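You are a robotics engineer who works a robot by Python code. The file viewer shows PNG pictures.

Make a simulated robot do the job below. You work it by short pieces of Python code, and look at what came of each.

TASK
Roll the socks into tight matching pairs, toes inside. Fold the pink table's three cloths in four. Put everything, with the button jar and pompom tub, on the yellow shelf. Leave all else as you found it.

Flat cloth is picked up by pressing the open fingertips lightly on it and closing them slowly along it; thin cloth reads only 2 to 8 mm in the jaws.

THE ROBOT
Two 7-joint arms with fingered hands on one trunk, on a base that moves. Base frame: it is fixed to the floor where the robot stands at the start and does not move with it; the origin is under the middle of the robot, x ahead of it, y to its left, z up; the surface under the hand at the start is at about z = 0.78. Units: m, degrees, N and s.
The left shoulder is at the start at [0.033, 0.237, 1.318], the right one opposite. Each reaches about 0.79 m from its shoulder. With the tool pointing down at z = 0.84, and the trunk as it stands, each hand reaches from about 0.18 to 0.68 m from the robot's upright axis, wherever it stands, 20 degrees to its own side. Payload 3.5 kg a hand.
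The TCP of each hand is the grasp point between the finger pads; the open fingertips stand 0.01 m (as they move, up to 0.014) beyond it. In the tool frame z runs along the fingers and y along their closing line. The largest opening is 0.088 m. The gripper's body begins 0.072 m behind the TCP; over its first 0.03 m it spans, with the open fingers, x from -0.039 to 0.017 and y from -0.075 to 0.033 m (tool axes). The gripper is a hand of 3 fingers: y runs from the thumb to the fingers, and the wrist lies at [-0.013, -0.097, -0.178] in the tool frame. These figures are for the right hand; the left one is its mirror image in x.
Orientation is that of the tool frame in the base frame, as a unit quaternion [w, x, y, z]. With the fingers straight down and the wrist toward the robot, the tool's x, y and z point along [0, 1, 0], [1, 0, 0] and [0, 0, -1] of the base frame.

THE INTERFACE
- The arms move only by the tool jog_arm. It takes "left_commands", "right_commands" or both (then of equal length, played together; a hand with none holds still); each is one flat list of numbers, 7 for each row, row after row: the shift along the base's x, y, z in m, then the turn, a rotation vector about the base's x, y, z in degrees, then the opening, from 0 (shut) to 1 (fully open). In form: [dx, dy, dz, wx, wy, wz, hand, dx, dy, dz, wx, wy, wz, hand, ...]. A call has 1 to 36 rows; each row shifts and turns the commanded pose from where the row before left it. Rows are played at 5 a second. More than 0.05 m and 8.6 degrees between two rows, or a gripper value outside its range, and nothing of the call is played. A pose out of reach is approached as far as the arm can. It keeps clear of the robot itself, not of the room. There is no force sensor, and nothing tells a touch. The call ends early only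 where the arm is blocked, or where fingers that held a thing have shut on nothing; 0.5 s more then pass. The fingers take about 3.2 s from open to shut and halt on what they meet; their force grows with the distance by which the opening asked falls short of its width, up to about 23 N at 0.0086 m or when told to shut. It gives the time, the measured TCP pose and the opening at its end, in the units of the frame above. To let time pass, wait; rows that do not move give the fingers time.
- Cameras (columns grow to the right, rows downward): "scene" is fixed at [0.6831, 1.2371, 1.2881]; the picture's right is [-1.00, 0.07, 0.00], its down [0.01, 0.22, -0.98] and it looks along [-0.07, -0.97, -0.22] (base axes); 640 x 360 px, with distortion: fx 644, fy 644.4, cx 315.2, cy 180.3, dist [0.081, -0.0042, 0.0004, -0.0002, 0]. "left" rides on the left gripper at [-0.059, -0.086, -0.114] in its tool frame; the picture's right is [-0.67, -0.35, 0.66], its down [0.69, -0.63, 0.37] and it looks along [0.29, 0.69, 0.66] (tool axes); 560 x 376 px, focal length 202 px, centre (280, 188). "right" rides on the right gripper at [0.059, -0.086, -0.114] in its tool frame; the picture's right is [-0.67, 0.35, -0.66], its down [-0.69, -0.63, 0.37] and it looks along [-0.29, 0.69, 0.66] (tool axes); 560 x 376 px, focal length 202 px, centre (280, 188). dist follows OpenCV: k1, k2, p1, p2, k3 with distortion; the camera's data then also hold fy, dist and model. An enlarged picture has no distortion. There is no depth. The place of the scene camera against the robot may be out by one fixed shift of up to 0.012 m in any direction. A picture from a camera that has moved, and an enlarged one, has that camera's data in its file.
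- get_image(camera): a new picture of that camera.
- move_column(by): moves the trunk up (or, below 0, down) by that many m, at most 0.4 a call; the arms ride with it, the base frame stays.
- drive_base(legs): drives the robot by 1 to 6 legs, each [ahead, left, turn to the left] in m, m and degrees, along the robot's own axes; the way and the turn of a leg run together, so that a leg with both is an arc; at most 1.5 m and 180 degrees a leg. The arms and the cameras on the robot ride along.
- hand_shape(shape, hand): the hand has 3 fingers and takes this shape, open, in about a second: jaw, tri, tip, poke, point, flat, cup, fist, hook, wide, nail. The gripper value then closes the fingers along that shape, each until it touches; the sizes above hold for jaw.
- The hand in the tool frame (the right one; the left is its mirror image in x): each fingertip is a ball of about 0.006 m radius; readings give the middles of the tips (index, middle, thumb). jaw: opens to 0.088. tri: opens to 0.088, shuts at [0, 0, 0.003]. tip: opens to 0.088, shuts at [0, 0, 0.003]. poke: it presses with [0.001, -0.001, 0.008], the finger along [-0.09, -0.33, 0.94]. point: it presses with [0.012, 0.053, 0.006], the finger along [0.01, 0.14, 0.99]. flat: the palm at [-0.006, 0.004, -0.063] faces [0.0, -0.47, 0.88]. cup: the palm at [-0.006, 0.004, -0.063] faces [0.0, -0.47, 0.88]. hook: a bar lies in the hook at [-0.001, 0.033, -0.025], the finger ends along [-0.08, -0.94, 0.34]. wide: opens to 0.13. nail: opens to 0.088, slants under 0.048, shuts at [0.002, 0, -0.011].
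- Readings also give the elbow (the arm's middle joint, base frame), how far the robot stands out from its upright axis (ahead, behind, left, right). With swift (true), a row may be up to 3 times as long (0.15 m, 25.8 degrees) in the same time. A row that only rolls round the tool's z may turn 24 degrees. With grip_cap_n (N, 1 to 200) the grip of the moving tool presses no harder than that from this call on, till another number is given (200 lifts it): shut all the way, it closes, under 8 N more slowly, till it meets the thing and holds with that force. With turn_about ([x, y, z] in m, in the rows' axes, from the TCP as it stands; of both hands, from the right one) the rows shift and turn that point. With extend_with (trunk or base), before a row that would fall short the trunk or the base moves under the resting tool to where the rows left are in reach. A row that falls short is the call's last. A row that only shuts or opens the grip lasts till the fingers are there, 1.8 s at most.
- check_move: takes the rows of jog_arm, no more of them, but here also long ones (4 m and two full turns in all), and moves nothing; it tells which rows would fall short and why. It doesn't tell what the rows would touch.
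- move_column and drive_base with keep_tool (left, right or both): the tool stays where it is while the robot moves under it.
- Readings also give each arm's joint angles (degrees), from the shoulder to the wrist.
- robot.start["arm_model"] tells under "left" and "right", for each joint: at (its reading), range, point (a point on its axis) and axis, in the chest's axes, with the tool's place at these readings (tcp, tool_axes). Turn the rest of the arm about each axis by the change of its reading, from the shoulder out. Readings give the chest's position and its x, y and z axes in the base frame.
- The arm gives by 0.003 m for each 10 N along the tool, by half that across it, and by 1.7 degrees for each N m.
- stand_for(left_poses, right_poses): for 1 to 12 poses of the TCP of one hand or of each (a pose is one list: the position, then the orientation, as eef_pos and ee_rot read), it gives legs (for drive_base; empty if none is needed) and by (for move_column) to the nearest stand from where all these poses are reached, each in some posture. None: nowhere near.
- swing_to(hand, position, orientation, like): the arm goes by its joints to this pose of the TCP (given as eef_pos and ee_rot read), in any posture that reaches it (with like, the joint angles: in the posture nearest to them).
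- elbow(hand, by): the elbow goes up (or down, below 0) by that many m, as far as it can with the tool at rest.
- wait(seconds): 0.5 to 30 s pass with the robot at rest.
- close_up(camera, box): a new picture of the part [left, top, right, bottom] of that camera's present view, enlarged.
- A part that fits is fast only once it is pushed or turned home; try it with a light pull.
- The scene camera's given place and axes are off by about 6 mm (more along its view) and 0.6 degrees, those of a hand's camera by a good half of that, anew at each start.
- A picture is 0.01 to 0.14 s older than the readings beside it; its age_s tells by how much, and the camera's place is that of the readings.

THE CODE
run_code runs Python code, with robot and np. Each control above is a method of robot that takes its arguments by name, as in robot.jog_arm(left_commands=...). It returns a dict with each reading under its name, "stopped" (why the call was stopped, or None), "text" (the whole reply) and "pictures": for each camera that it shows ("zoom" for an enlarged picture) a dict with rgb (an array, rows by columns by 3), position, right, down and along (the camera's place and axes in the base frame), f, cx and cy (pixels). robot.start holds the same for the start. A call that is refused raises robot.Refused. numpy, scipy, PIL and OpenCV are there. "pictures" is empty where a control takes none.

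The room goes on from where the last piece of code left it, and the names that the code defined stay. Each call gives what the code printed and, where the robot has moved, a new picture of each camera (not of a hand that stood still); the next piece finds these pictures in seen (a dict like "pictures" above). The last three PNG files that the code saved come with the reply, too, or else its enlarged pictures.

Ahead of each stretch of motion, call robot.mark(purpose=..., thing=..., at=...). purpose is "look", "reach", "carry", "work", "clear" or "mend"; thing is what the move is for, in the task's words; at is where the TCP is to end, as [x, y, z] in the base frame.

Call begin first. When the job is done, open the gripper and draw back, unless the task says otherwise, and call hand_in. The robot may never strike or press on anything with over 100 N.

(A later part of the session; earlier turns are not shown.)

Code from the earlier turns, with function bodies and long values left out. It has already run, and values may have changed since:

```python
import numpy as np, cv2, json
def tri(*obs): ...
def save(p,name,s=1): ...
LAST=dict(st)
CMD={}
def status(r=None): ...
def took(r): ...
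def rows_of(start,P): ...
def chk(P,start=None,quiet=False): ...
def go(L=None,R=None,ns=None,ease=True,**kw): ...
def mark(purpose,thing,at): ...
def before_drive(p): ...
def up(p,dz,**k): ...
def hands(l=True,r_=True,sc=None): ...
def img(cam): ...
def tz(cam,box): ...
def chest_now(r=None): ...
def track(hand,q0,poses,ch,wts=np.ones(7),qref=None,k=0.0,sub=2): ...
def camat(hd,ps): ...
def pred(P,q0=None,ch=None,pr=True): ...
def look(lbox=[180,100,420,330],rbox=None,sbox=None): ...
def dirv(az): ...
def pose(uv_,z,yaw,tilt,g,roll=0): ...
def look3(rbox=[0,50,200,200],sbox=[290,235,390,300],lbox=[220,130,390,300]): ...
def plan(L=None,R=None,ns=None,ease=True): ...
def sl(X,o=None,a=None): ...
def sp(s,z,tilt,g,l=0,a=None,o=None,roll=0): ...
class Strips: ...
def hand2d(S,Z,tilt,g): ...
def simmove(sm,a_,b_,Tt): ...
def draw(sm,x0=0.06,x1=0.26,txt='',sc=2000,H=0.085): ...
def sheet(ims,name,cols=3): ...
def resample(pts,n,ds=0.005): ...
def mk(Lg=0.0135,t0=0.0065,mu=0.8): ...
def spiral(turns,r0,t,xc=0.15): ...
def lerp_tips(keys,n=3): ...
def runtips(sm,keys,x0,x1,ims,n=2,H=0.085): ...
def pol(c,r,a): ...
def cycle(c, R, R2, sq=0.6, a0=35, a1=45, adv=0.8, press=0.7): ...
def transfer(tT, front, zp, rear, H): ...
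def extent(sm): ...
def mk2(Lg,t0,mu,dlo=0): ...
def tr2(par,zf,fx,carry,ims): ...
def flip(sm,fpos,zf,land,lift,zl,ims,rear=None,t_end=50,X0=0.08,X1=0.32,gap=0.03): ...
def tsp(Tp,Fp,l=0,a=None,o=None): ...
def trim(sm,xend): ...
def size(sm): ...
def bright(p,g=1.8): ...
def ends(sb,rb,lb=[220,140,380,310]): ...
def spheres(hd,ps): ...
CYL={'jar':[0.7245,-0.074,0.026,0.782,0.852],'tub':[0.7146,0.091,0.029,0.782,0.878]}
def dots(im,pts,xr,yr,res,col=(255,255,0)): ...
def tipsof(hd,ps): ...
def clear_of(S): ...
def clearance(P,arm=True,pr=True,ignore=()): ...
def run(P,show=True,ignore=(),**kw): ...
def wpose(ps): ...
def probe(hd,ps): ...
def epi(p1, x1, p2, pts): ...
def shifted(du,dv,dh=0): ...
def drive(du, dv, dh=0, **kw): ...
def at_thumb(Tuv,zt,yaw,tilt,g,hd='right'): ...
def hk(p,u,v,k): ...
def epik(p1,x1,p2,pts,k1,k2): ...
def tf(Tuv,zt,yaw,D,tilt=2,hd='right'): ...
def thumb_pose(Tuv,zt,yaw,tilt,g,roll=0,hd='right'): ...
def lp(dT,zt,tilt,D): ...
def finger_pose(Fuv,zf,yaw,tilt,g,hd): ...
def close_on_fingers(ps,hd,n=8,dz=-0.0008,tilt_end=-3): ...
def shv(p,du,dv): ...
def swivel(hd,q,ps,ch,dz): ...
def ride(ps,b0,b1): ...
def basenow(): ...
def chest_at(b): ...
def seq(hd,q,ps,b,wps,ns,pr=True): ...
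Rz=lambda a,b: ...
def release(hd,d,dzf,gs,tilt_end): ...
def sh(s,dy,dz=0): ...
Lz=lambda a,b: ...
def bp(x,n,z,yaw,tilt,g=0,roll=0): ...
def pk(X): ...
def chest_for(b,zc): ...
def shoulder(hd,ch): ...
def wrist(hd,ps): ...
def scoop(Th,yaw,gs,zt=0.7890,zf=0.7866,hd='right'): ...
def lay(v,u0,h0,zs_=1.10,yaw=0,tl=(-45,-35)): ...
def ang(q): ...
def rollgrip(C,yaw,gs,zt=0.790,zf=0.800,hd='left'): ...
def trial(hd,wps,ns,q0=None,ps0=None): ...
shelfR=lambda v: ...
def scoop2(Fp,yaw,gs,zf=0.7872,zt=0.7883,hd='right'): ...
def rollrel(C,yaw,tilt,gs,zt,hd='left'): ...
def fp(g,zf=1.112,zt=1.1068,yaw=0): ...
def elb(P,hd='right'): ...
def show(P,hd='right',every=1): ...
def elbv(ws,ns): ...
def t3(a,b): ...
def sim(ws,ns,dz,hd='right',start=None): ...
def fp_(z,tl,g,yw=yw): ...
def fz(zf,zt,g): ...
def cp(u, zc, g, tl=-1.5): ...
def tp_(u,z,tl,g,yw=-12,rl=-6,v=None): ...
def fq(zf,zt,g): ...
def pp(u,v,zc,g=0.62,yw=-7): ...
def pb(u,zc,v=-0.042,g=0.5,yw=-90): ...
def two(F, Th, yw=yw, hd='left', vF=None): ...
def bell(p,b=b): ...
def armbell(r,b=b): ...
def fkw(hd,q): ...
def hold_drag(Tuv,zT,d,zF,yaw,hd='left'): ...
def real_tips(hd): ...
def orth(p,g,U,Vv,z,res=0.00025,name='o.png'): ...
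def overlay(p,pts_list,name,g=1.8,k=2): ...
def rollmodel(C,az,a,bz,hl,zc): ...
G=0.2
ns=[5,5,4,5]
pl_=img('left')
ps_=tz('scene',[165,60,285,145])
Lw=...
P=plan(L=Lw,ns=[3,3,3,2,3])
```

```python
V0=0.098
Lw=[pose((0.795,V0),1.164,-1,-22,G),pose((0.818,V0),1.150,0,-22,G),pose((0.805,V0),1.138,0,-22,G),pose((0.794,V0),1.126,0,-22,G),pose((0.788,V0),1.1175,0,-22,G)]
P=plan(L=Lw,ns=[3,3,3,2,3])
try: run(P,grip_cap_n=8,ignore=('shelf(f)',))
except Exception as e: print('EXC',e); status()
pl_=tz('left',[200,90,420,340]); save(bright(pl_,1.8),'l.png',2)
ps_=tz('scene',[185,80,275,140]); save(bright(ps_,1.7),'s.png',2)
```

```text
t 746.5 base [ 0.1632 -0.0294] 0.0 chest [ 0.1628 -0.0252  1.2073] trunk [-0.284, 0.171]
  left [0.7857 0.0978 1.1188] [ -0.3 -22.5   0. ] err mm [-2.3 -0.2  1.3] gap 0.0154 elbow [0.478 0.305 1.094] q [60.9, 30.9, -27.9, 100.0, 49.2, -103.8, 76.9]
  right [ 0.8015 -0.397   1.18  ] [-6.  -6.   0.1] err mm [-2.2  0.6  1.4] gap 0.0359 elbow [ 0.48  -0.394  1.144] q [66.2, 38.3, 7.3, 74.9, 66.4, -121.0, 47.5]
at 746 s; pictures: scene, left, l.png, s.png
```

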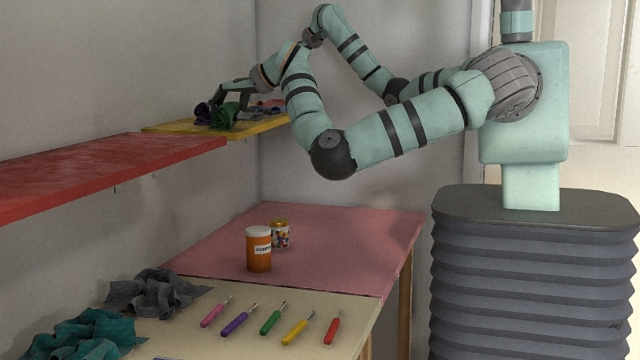

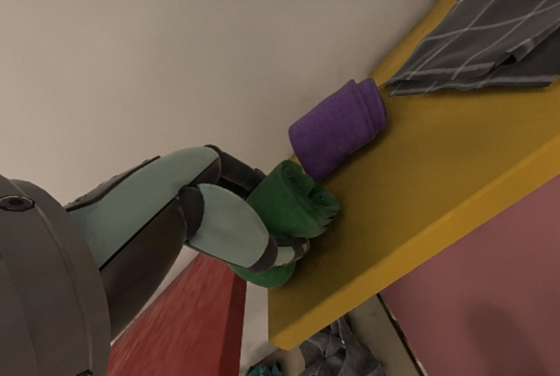

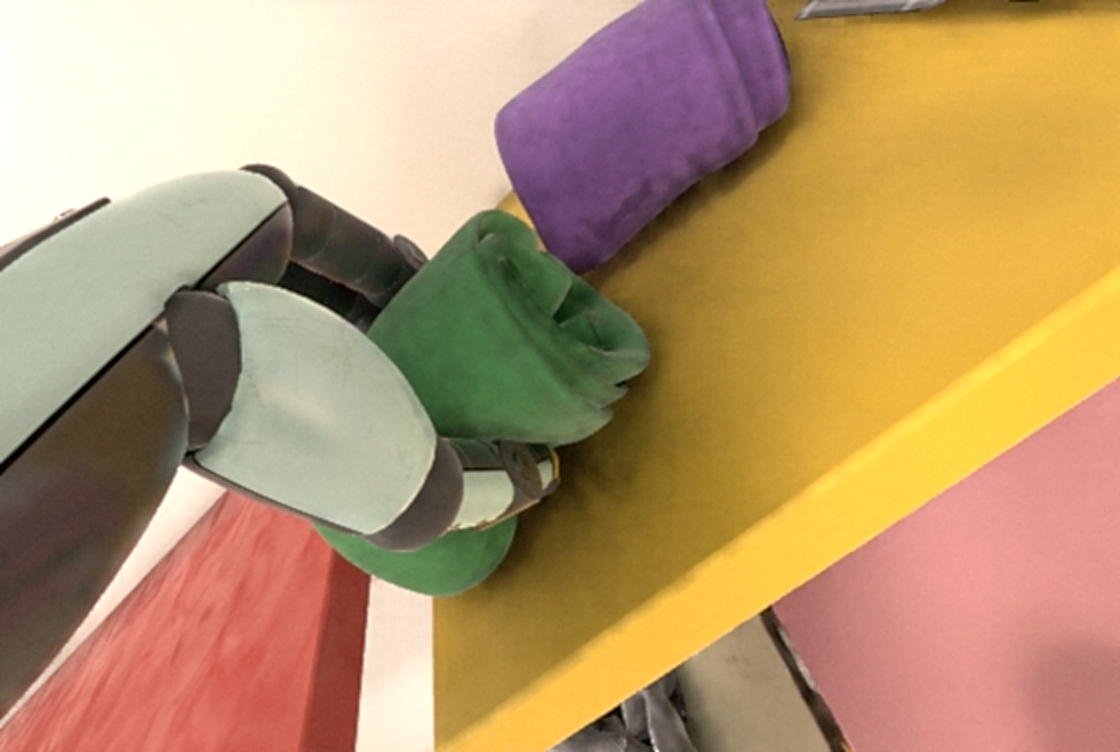

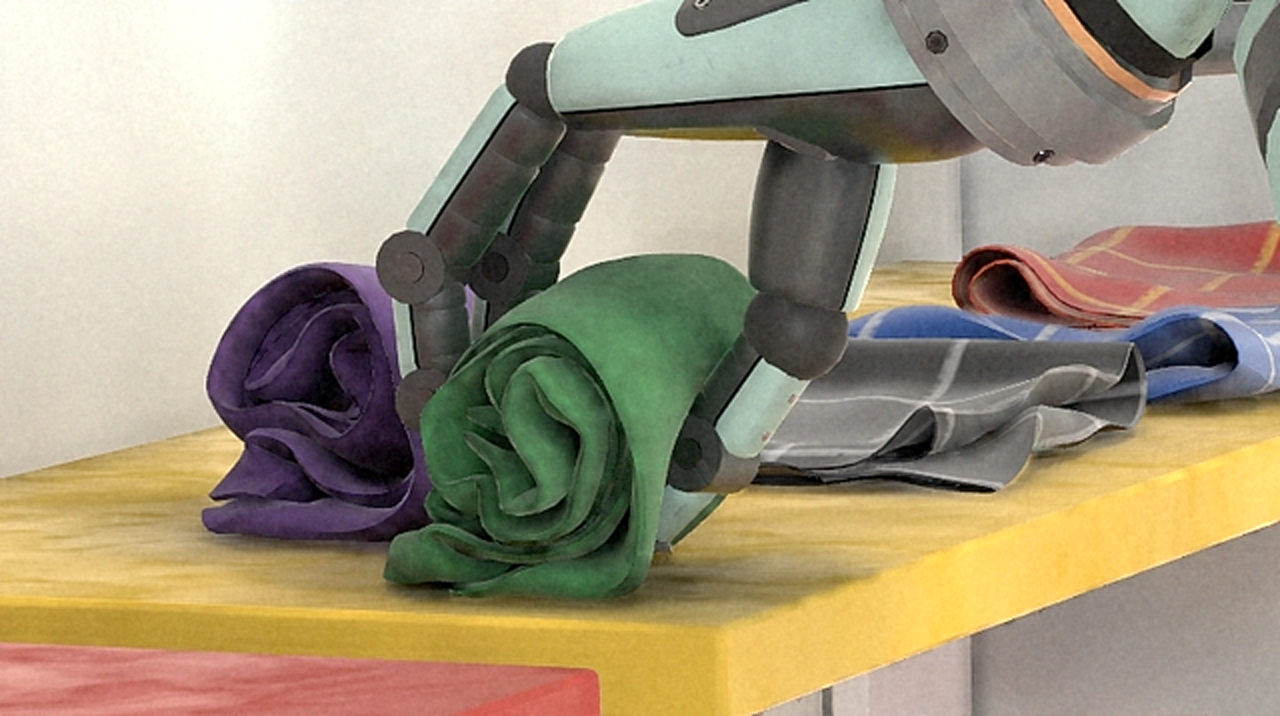

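```python
gs_=np.linspace(0.28,0.9,9); tl=np.linspace(-22,-16,9)
ws=[rollrel((0.788,V0),0,t_,[g_],1.1108)[0] for t_,g_ in zip(tl,gs_)]
ws+=[up(ws[-1],0.07,g=0.95)]
P=plan(L=ws,ns=[1]*9+[5],ease=False); clearance(P); chk(P)
mark('clear','green sock roll',ws[-1])
try: run(P,ignore=('shelf(f)','purple'))
except Exception as e: print('EXC',e); status()
pl_=img('left'); save(bright(pl_,1.8),'l.png',2)
orth(pl_,1.8,(0.70,0.97),(-0.08,0.19),1.11,res=0.0003)
ps_=tz('scene',[185,80,275,140]); save(bright(ps_,1.7),'s.png',2)
```

```text
left clear {'purple': (0.024, 8), 'shelf': (0.037, 0), 'shelf(f)': (0.004, 0)} elbow end [0.51 0.28 1.15] q [  73.   29.  -22.   90.   65. -118.   78.] ikerr 0.0
left 14 rows, max step 0.0183 0.8
every row is in reach
t 749.6 base [ 0.1632 -0.0294] 0.0 chest [ 0.1624 -0.0254  1.2088] trunk [-0.284, 0.171]
  left [0.7857 0.0978 1.1962] [ -0.4 -16.1  -0.1] err mm [-2.3 -0.2  0.9] gap 0.0837 elbow [0.504 0.283 1.154] q [72.9, 29.8, -22.7, 92.0, 65.7, -118.3, 78.6]
  right [ 0.8015 -0.3972  1.1799] [-6.  -6.   0.1] err mm [-2.3  0.3  1.3] gap 0.0359 elbow [ 0.48  -0.394  1.145] q [66.0, 38.2, 7.2, 74.9, 66.2, -120.8, 47.4]
at 750 s; pictures: scene, left, l.png, o.png, s.png
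```

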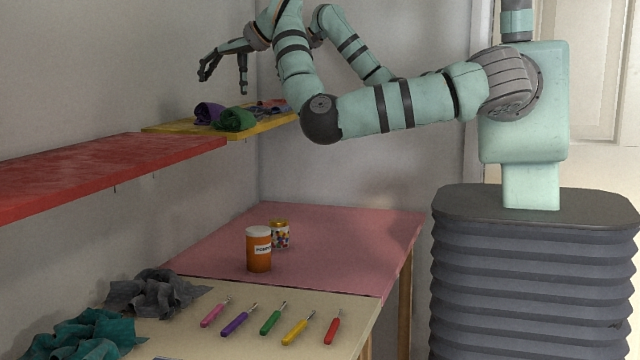

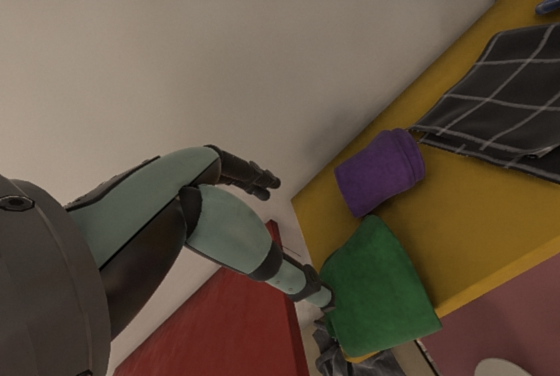

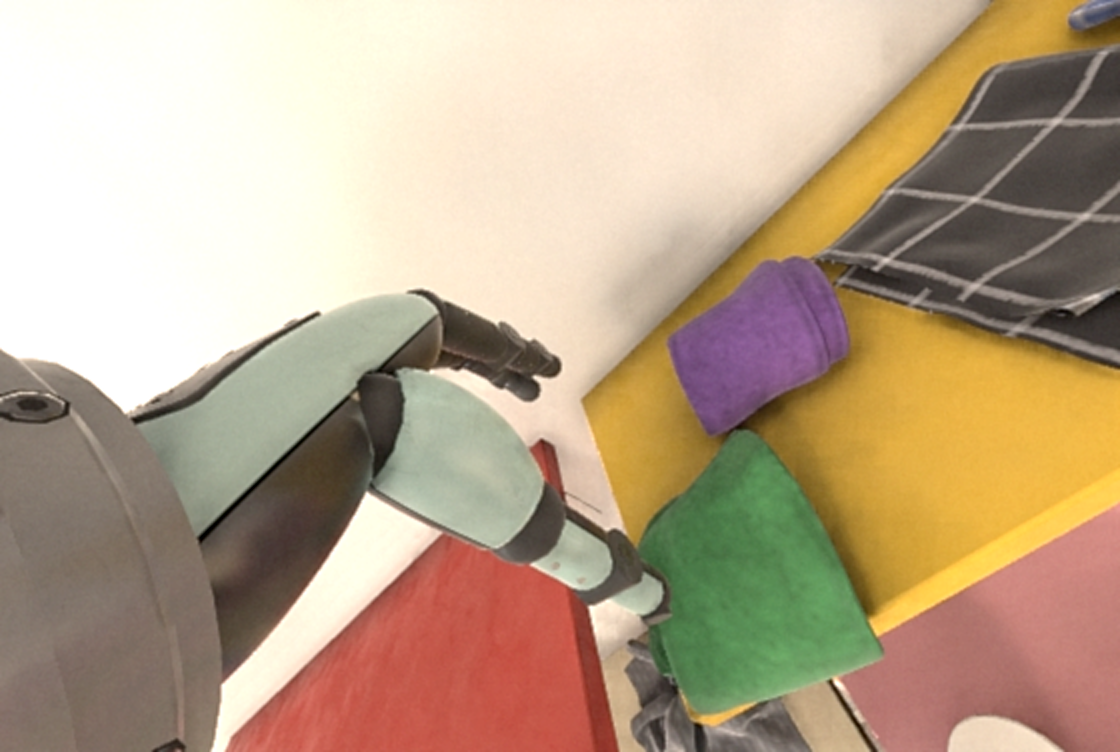

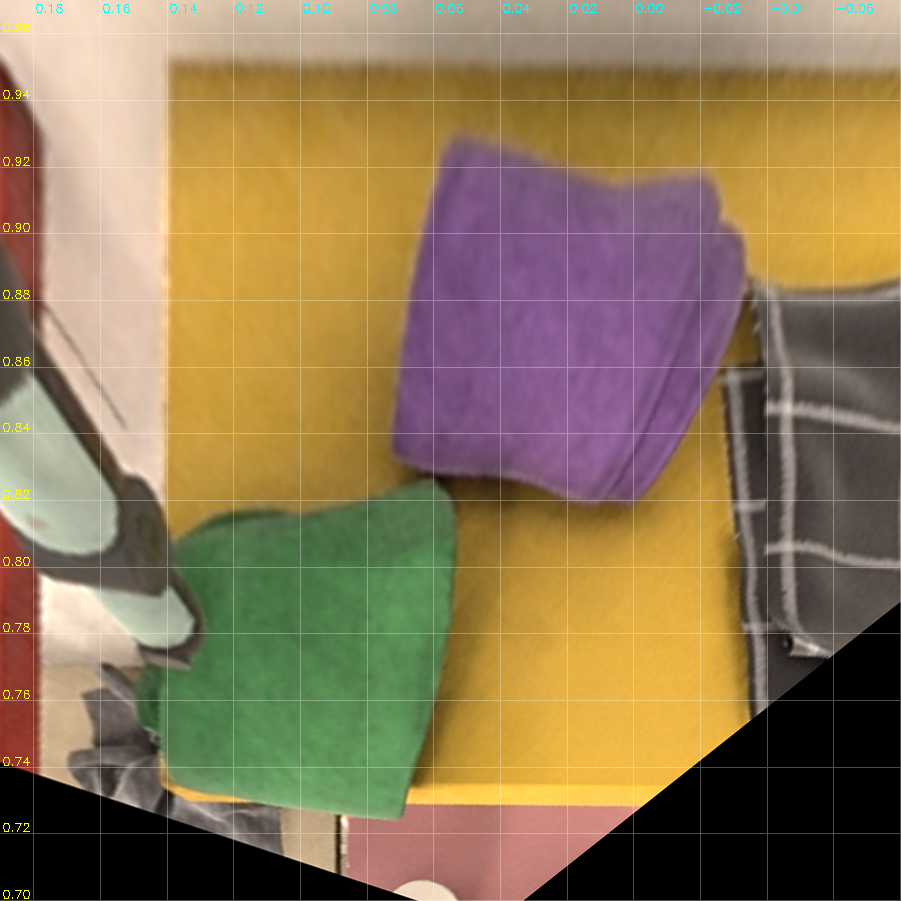

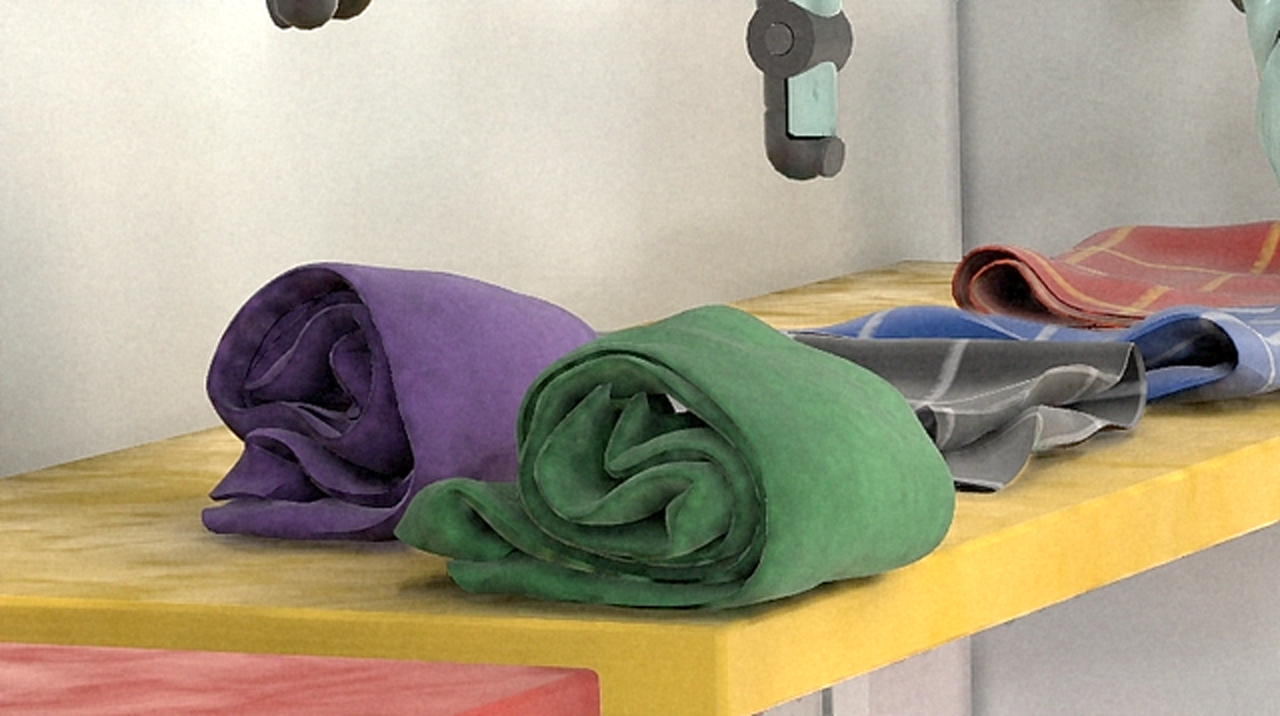

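```python
M=rollmodel((0.763,0.099),81,0.029,0.023,0.036,1.124)
pl_=tz('left',[300,200,460,376]); ps_=tz('scene',[200,98,264,138])
overlay(pl_,M,'l.png'); overlay(ps_,M,'s.png')
```

```text
at 750 s; pictures: l.png, s.png
```

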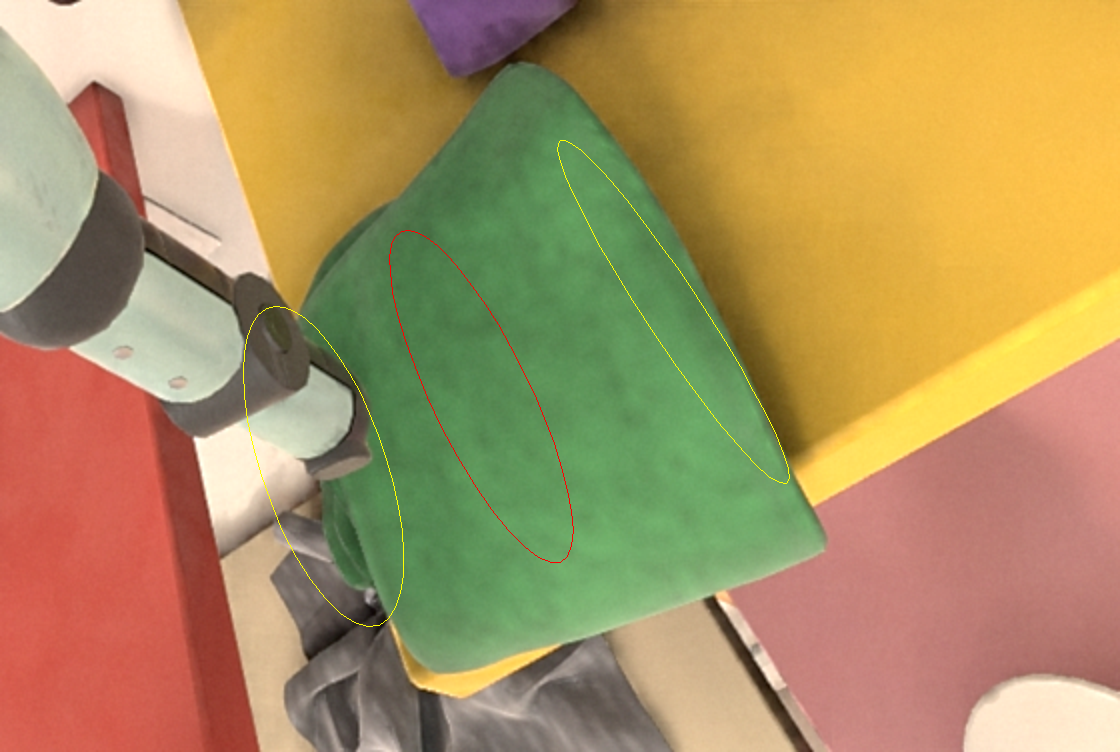

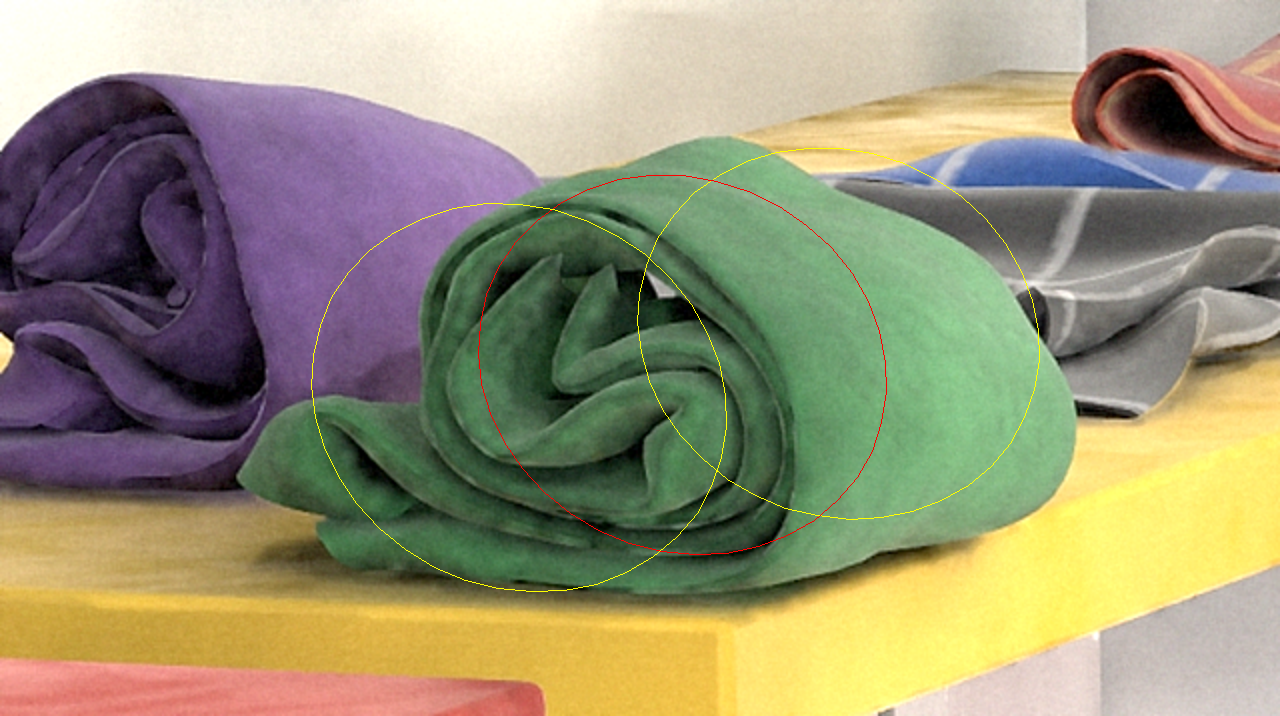

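```python
YW=-6; TL=-17; GG=0.95
def fp(u,z): return finger_pose((u+0.0025,0.100-0.12*(u-0.74)),z-0.001,YW,TL,GG,'left')
ws=[fp(0.775,1.185),fp(0.733,1.168),fp(0.735,1.146),fp(0.750,1.136),fp(0.778,1.135)]
ns=[3,3,3,2,4]
P=plan(L=ws,ns=ns); clearance(P); chk(P)
for w in ws: print(tipsof('left',w)[2].round(3))
print(tipsof('left',CMD['left']))
```

```text
left clear {'shelf(f)': (0.028, 14)} elbow end [0.47 0.32 1.09] q [  58.   32.  -24.  109.   63. -115.   78.] ikerr 0.0
left 15 rows, max step 0.0241 2.8
every row is in reach
[0.686 0.103 1.157]
[0.644 0.108 1.14 ]
[0.646 0.108 1.118]
[0.661 0.106 1.108]
[0.689 0.103 1.107]
[[0.8348 0.091  1.2056]
 [0.8348 0.109  1.2056]
 [0.7426 0.098  1.1802]]
at 750 s; pictures: scene
```

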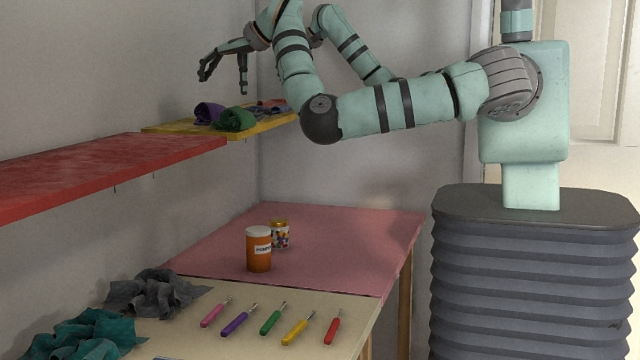

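```python
mark('mend','green sock roll',fp(0.81,1.136))
try: run(P)
except Exception as e: print('EXC',e); status()
pl_=tz('left',[180,90,420,300]); save(bright(pl_,1.8),'l.png',2)
ps_=tz('scene',[195,92,265,138]); save(bright(ps_,1.7),'s.png',2)
```

```text
t 753.4 base [ 0.1632 -0.0294] 0.0 chest [ 0.1622 -0.0252  1.2088] trunk [-0.284, 0.171]
  left [0.7311 0.0984 1.1244] [ -6.3 -17.1   0.1] err mm [-2.9  0.1  1.5] gap 0.0837 elbow [0.469 0.32  1.089] q [58.2, 33.0, -24.0, 110.4, 64.0, -115.6, 79.5]
  right [ 0.8015 -0.397   1.18  ] [-6.  -6.   0.1] err mm [-2.2  0.6  1.4] gap 0.0359 elbow [ 0.48  -0.394  1.145] q [66.0, 38.2, 7.2, 74.8, 66.2, -120.7, 47.3]
at 754 s; pictures: scene, left, l.png, s.png
```

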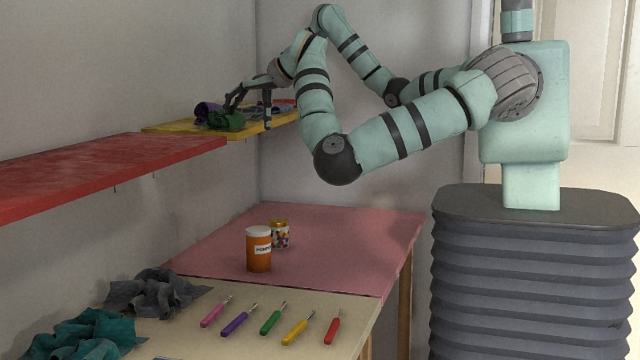

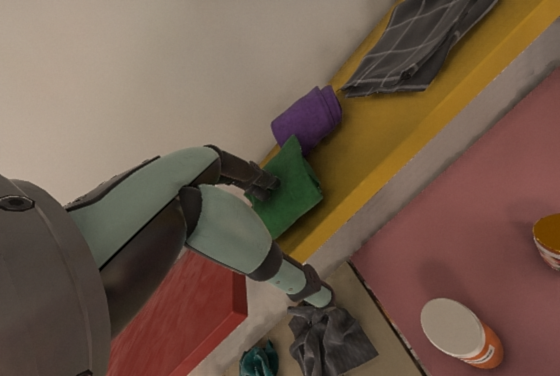

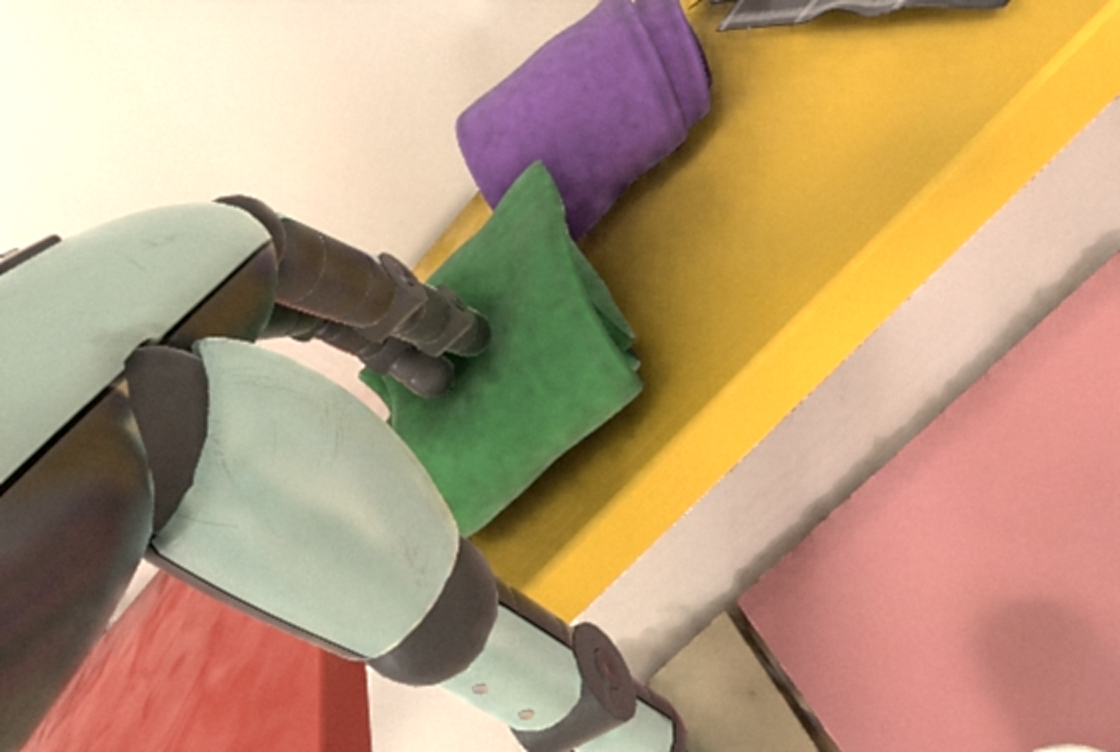

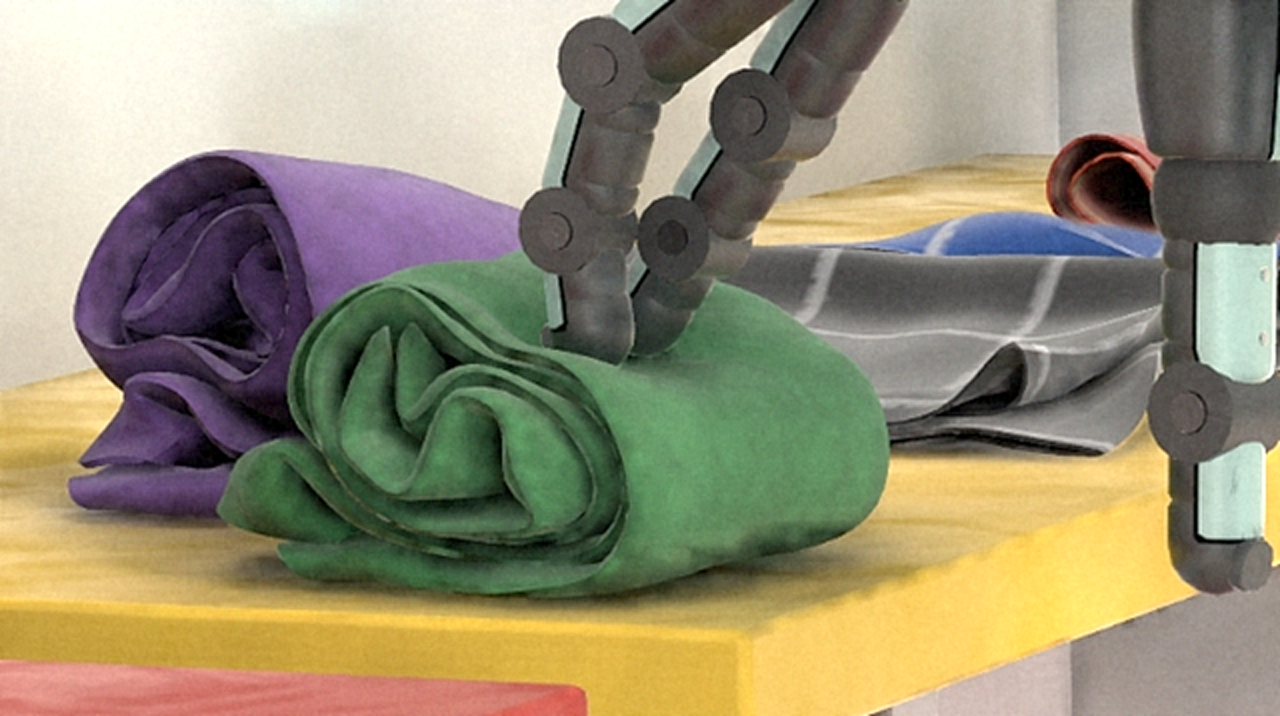

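```python
TL=-15
w1=fp(0.785,1.129); TL=-12; w2=fp(0.803,1.128)
print(tipsof('left',w1),tipsof('left',w2))
P=plan(L=[w1,w2],ns=[3,5]); clearance(P)
try: run(P,ignore=('shelf(f)',))
except Exception as e: print('EXC',e); status()
pl_=tz('left',[180,90,420,300]); save(bright(pl_,1.8),'l.png',2)
ps_=tz('scene',[195,92,265,138]); save(bright(ps_,1.7),'s.png',2)
```

```text
[[0.7866 0.0856 1.128 ]
 [0.7884 0.1036 1.128 ]
 [0.6952 0.1023 1.1042]] [[0.8046 0.0835 1.127 ]
 [0.8064 0.1014 1.127 ]
 [0.7121 0.1002 1.1081]]
left clear {'purple': (0.034, 7), 'shelf(f)': (0.02, 7)} elbow end [0.48 0.3  1.1 ] q [  63.   31.  -25.   99.   66. -114.   75.] ikerr 0.0
t 756.0 base [ 0.1632 -0.0294] 0.0 chest [ 0.1622 -0.0252  1.2088] trunk [-0.284, 0.171]
  left [0.7552 0.0958 1.1214] [ -6.2 -11.9  -0.1] err mm [-3.   0.4  1.4] gap 0.0834 elbow [0.482 0.305 1.105] q [62.4, 31.3, -24.2, 100.6, 67.1, -114.9, 76.2]
  right [ 0.8014 -0.397   1.18  ] [-6.  -6.   0.1] err mm [-2.3  0.5  1.4] gap 0.0359 elbow [ 0.479 -0.394  1.145] q [66.0, 38.2, 7.2, 74.8, 66.2, -120.7, 47.3]
at 756 s; pictures: scene, left, l.png, s.png
```

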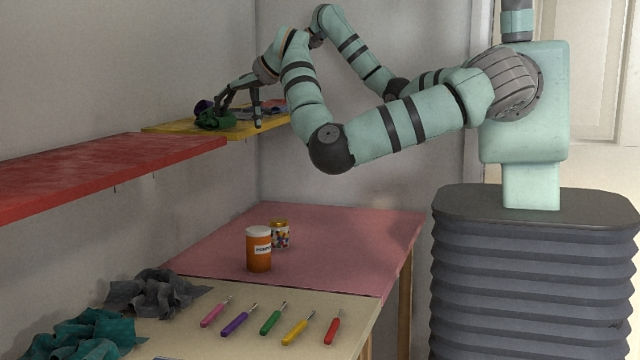

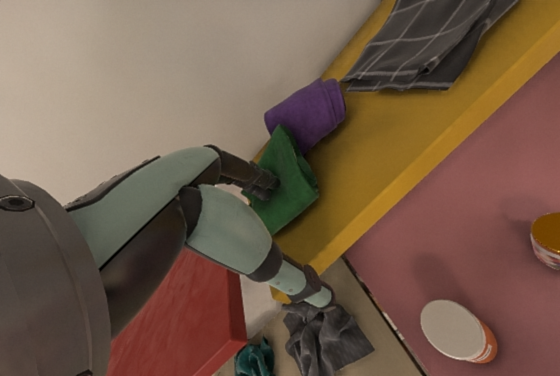

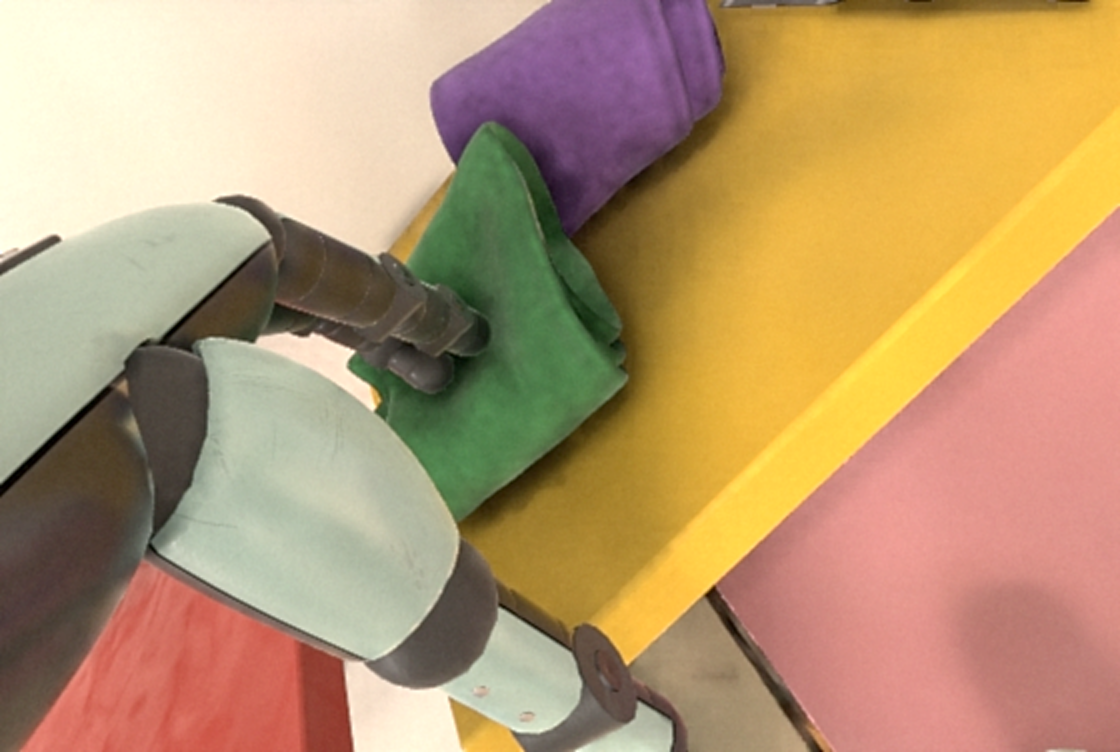

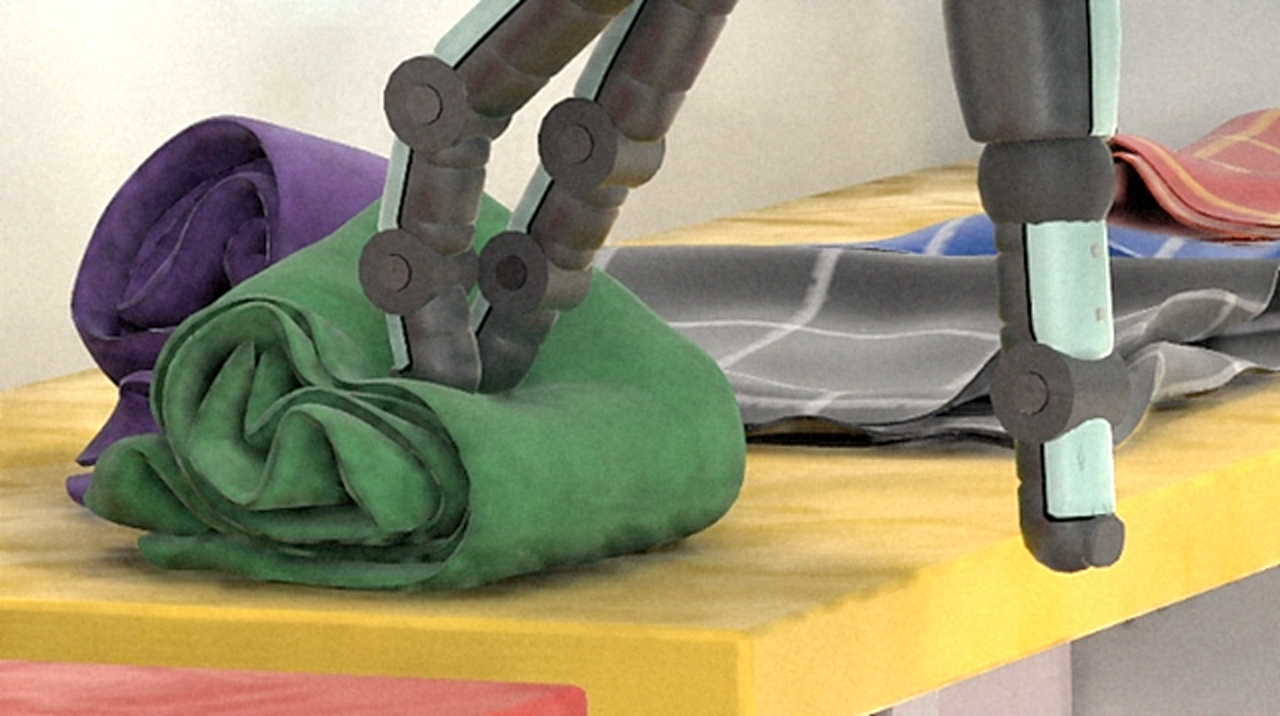

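```python
c=CMD['left'].copy()
P=plan(L=[up(c,0.022),up(c,0.06)],ns=[6,3])
mark('clear','green sock roll',up(c,0.06))
try: run(P,ignore=('shelf(f)',))
except Exception as e: print('EXC',e); status()
pl_=img('left'); save(bright(pl_,1.8),'l.png',2)
orth(pl_,1.8,(0.70,0.97),(-0.08,0.19),1.12,res=0.0003)
ps_=tz('scene',[185,92,255,138]); save(bright(ps_,1.7),'s.png',2)
```

```text
t 758.4 base [ 0.1632 -0.0294] 0.0 chest [ 0.1624 -0.0253  1.2088] trunk [-0.284, 0.171]
  left [0.7561 0.0954 1.1813] [ -6.2 -11.9  -0.1] err mm [-2.1  0.   1.3] gap 0.081 elbow [0.499 0.297 1.145] q [70.4, 31.8, -22.0, 97.4, 75.3, -122.3, 79.2]
  right [ 0.8015 -0.3971  1.1799] [-6.  -6.   0.1] err mm [-2.2  0.5  1.3] gap 0.0359 elbow [ 0.479 -0.394  1.145] q [66.0, 38.2, 7.2, 74.9, 66.2, -120.7, 47.3]
at 758 s; pictures: scene, left, l.png, o.png, s.png
```

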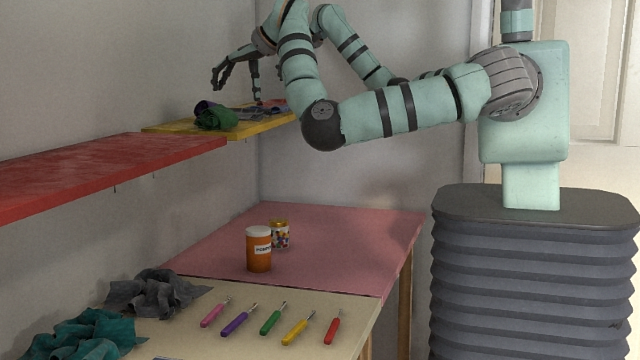

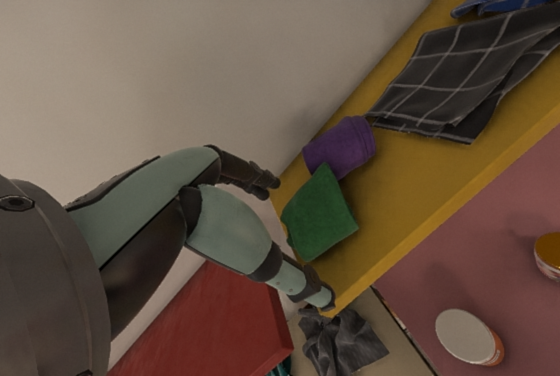

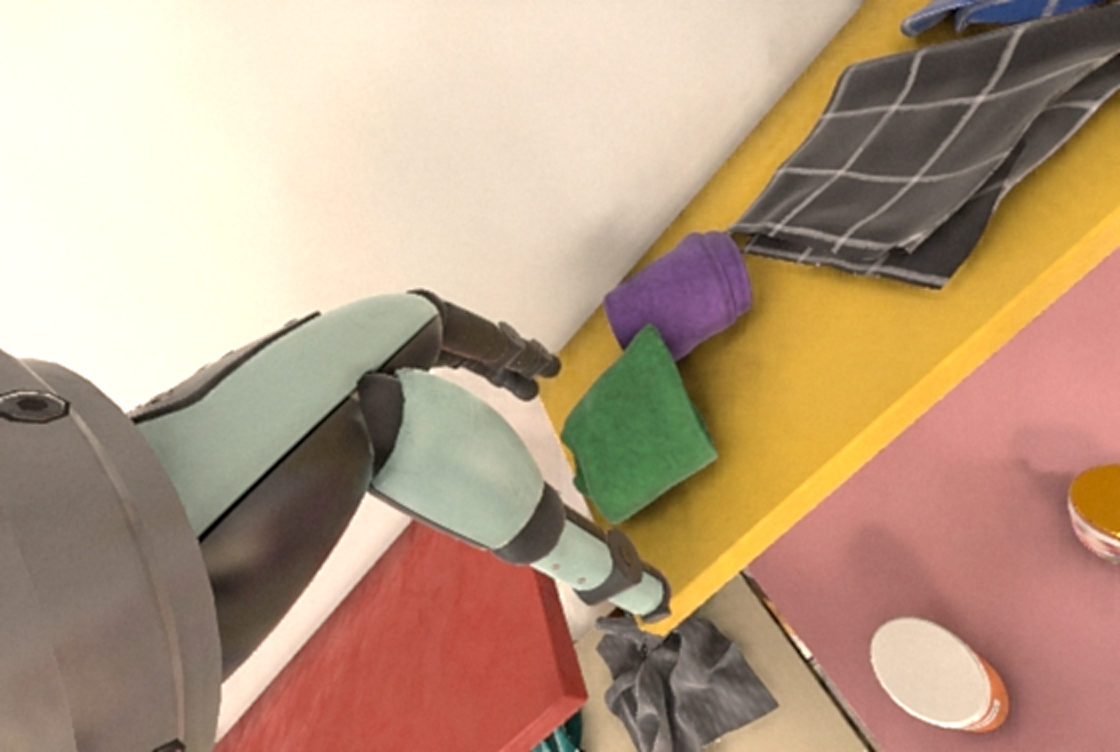

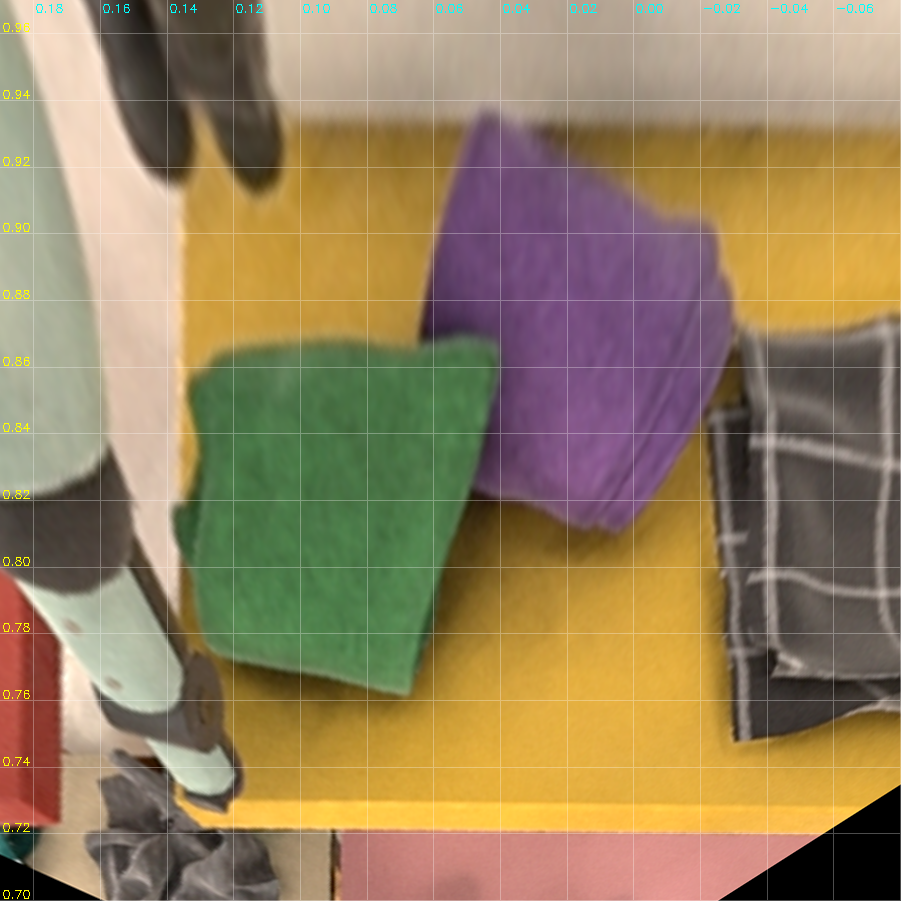

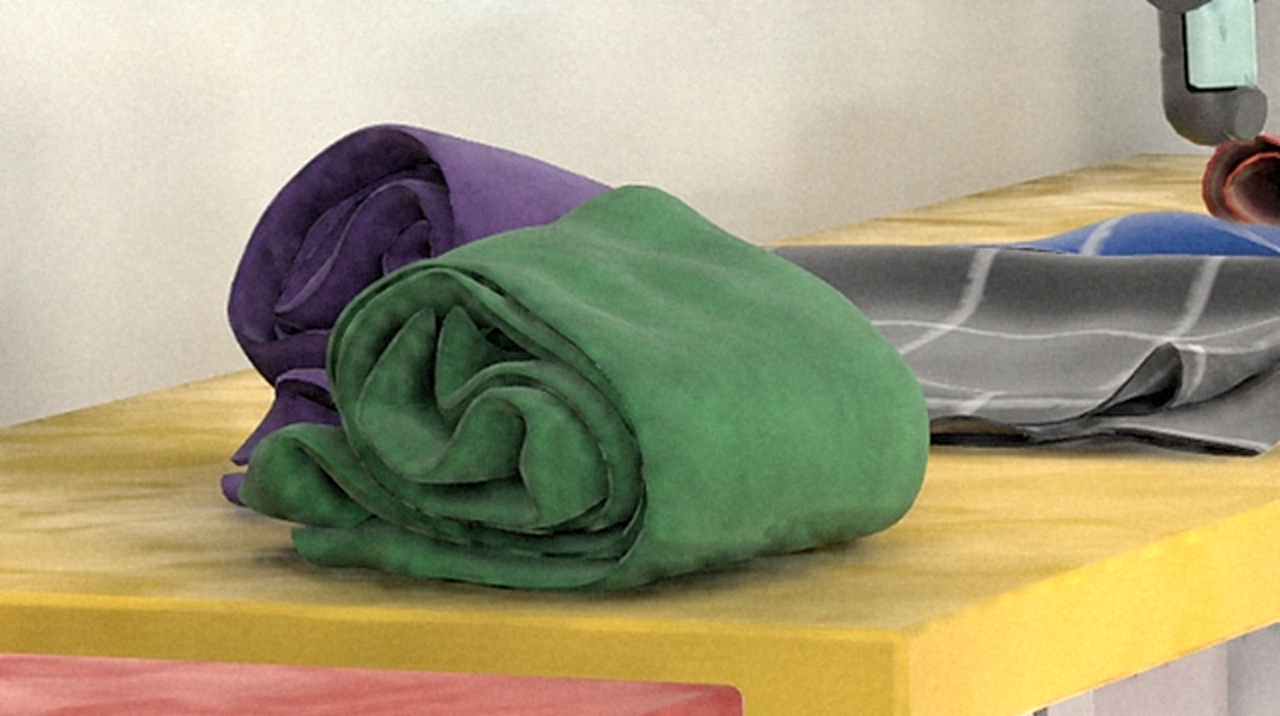

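```python
print('cuff tip',tri(hk(ps_,240,495,2),hk(pl_,562,435,2)))
print('bump',tri(hk(ps_,635,186,2),hk(pl_,650,325,2)))
print(LAST['stands out'])
CYL['green']=[0.803,0.098,0.042,1.1,1.15]
Lw=[pose((0.675,0.07),1.175,-18,-20,1.0),pose((0.650,0.015),1.06,-28,-16,0.95),pose((0.695,-0.052),0.935,-30,-9,0.9),pose((0.727,-0.074),0.885,-30,-5,0.85)]
ns=[4,5,5,4]
P=plan(L=Lw,ns=ns); clearance(P); chk(P)
ch=chest_now(); sim(Lw,ns,0.0,hd='left')
base=np.array([0.1632,-0.0294]); print('bell',armbell(pred(P,pr=False)['left'],b=base))
```

```text
cuff tip (array([0.8472, 0.129 , 1.1179]), [0.0059, 0.0059])
bump (array([0.8221, 0.0431, 1.1489]), [0.0006, 0.0006])
[0.69, 0.26, 0.39, 0.44]
left clear {'jar': (0.025, 17), 'green': (0.032, 0), 'shelf': (0.041, 17), 'shelf(f)': (0.032, 8)} elbow end [0.45 0.21 1.02] q [ 53.  11. -44.  75.  44. -73.  47.] ikerr 0.0
left 18 rows, max step 0.0332 4.4
every row is in reach
   [0.675, 0.07, 1.175, -18.0, -20.0, 0.0, 1.0] err 0.0000 elb v 0.262 z 1.104 [61.0, 34.0, -21.0, 121.0, 77.0, -121.0, 80.0] sw 0.341
   [0.65, 0.015, 1.06, -28.0, -16.0, 0.0, 0.95] err 0.0000 elb v 0.235 z 1.030 [48.0, 27.0, -30.0, 121.0, 61.0, -106.0, 67.0] sw 0.338
   [0.695, -0.052, 0.935, -30.0, -9.0, 0.0, 0.9] err 0.0000 elb v 0.178 z 1.012 [48.0, 17.0, -41.0, 94.0, 46.0, -84.0, 54.0] sw 0.442
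   [0.727, -0.074, 0.885, -30.0, -5.0, 0.0, 0.85] err 0.0000 elb v 0.147 z 1.024 [53.0, 11.0, -44.0, 75.0, 44.0, -73.0, 47.0] sw 0.501
bell 0.0548001623508753
at 758 s; pictures: scene
```

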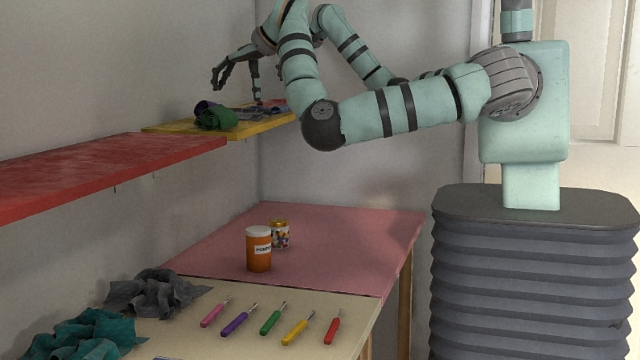

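```python
mark('reach','button jar',pose((0.7245,-0.074),0.826,-30,-5,0.85))
run(P)
def cylmodel(C,r,zs):
    return [([[C[0]+r*np.cos(t),C[1]+r*np.sin(t),z] for t in np.linspace(0,2*np.pi,50)],(0,255,255)) for z in zs]
M=cylmodel((0.7245,-0.074),0.025,(0.783,0.835,0.852))+cylmodel((0.7146,0.091),0.028,(0.783,0.878))
pl_=tz('left',[200,150,400,376]); ps_=tz('scene',[235,195,325,280])
overlay(pl_,M,'l.png'); overlay(ps_,M,'s.png')
```

```text
t 762.5 base [ 0.1632 -0.0294] 0.0 chest [ 0.1625 -0.0259  1.2083] trunk [-0.284, 0.171]
  left [ 0.7243 -0.0738  0.8864] [-30.1  -5.   -0.1] err mm [-2.7  0.2  1.4] gap 0.0772 elbow [0.449 0.214 1.021] q [52.4, 11.2, -43.1, 77.2, 44.6, -74.5, 47.2]
  right [ 0.8016 -0.3975  1.1797] [-6.  -6.   0.1] err mm [-2.2  0.1  1.1] gap 0.0359 elbow [ 0.48  -0.394  1.145] q [66.0, 38.2, 7.2, 74.9, 66.3, -120.8, 47.4]
at 762 s; pictures: scene, left, l.png, s.png
```

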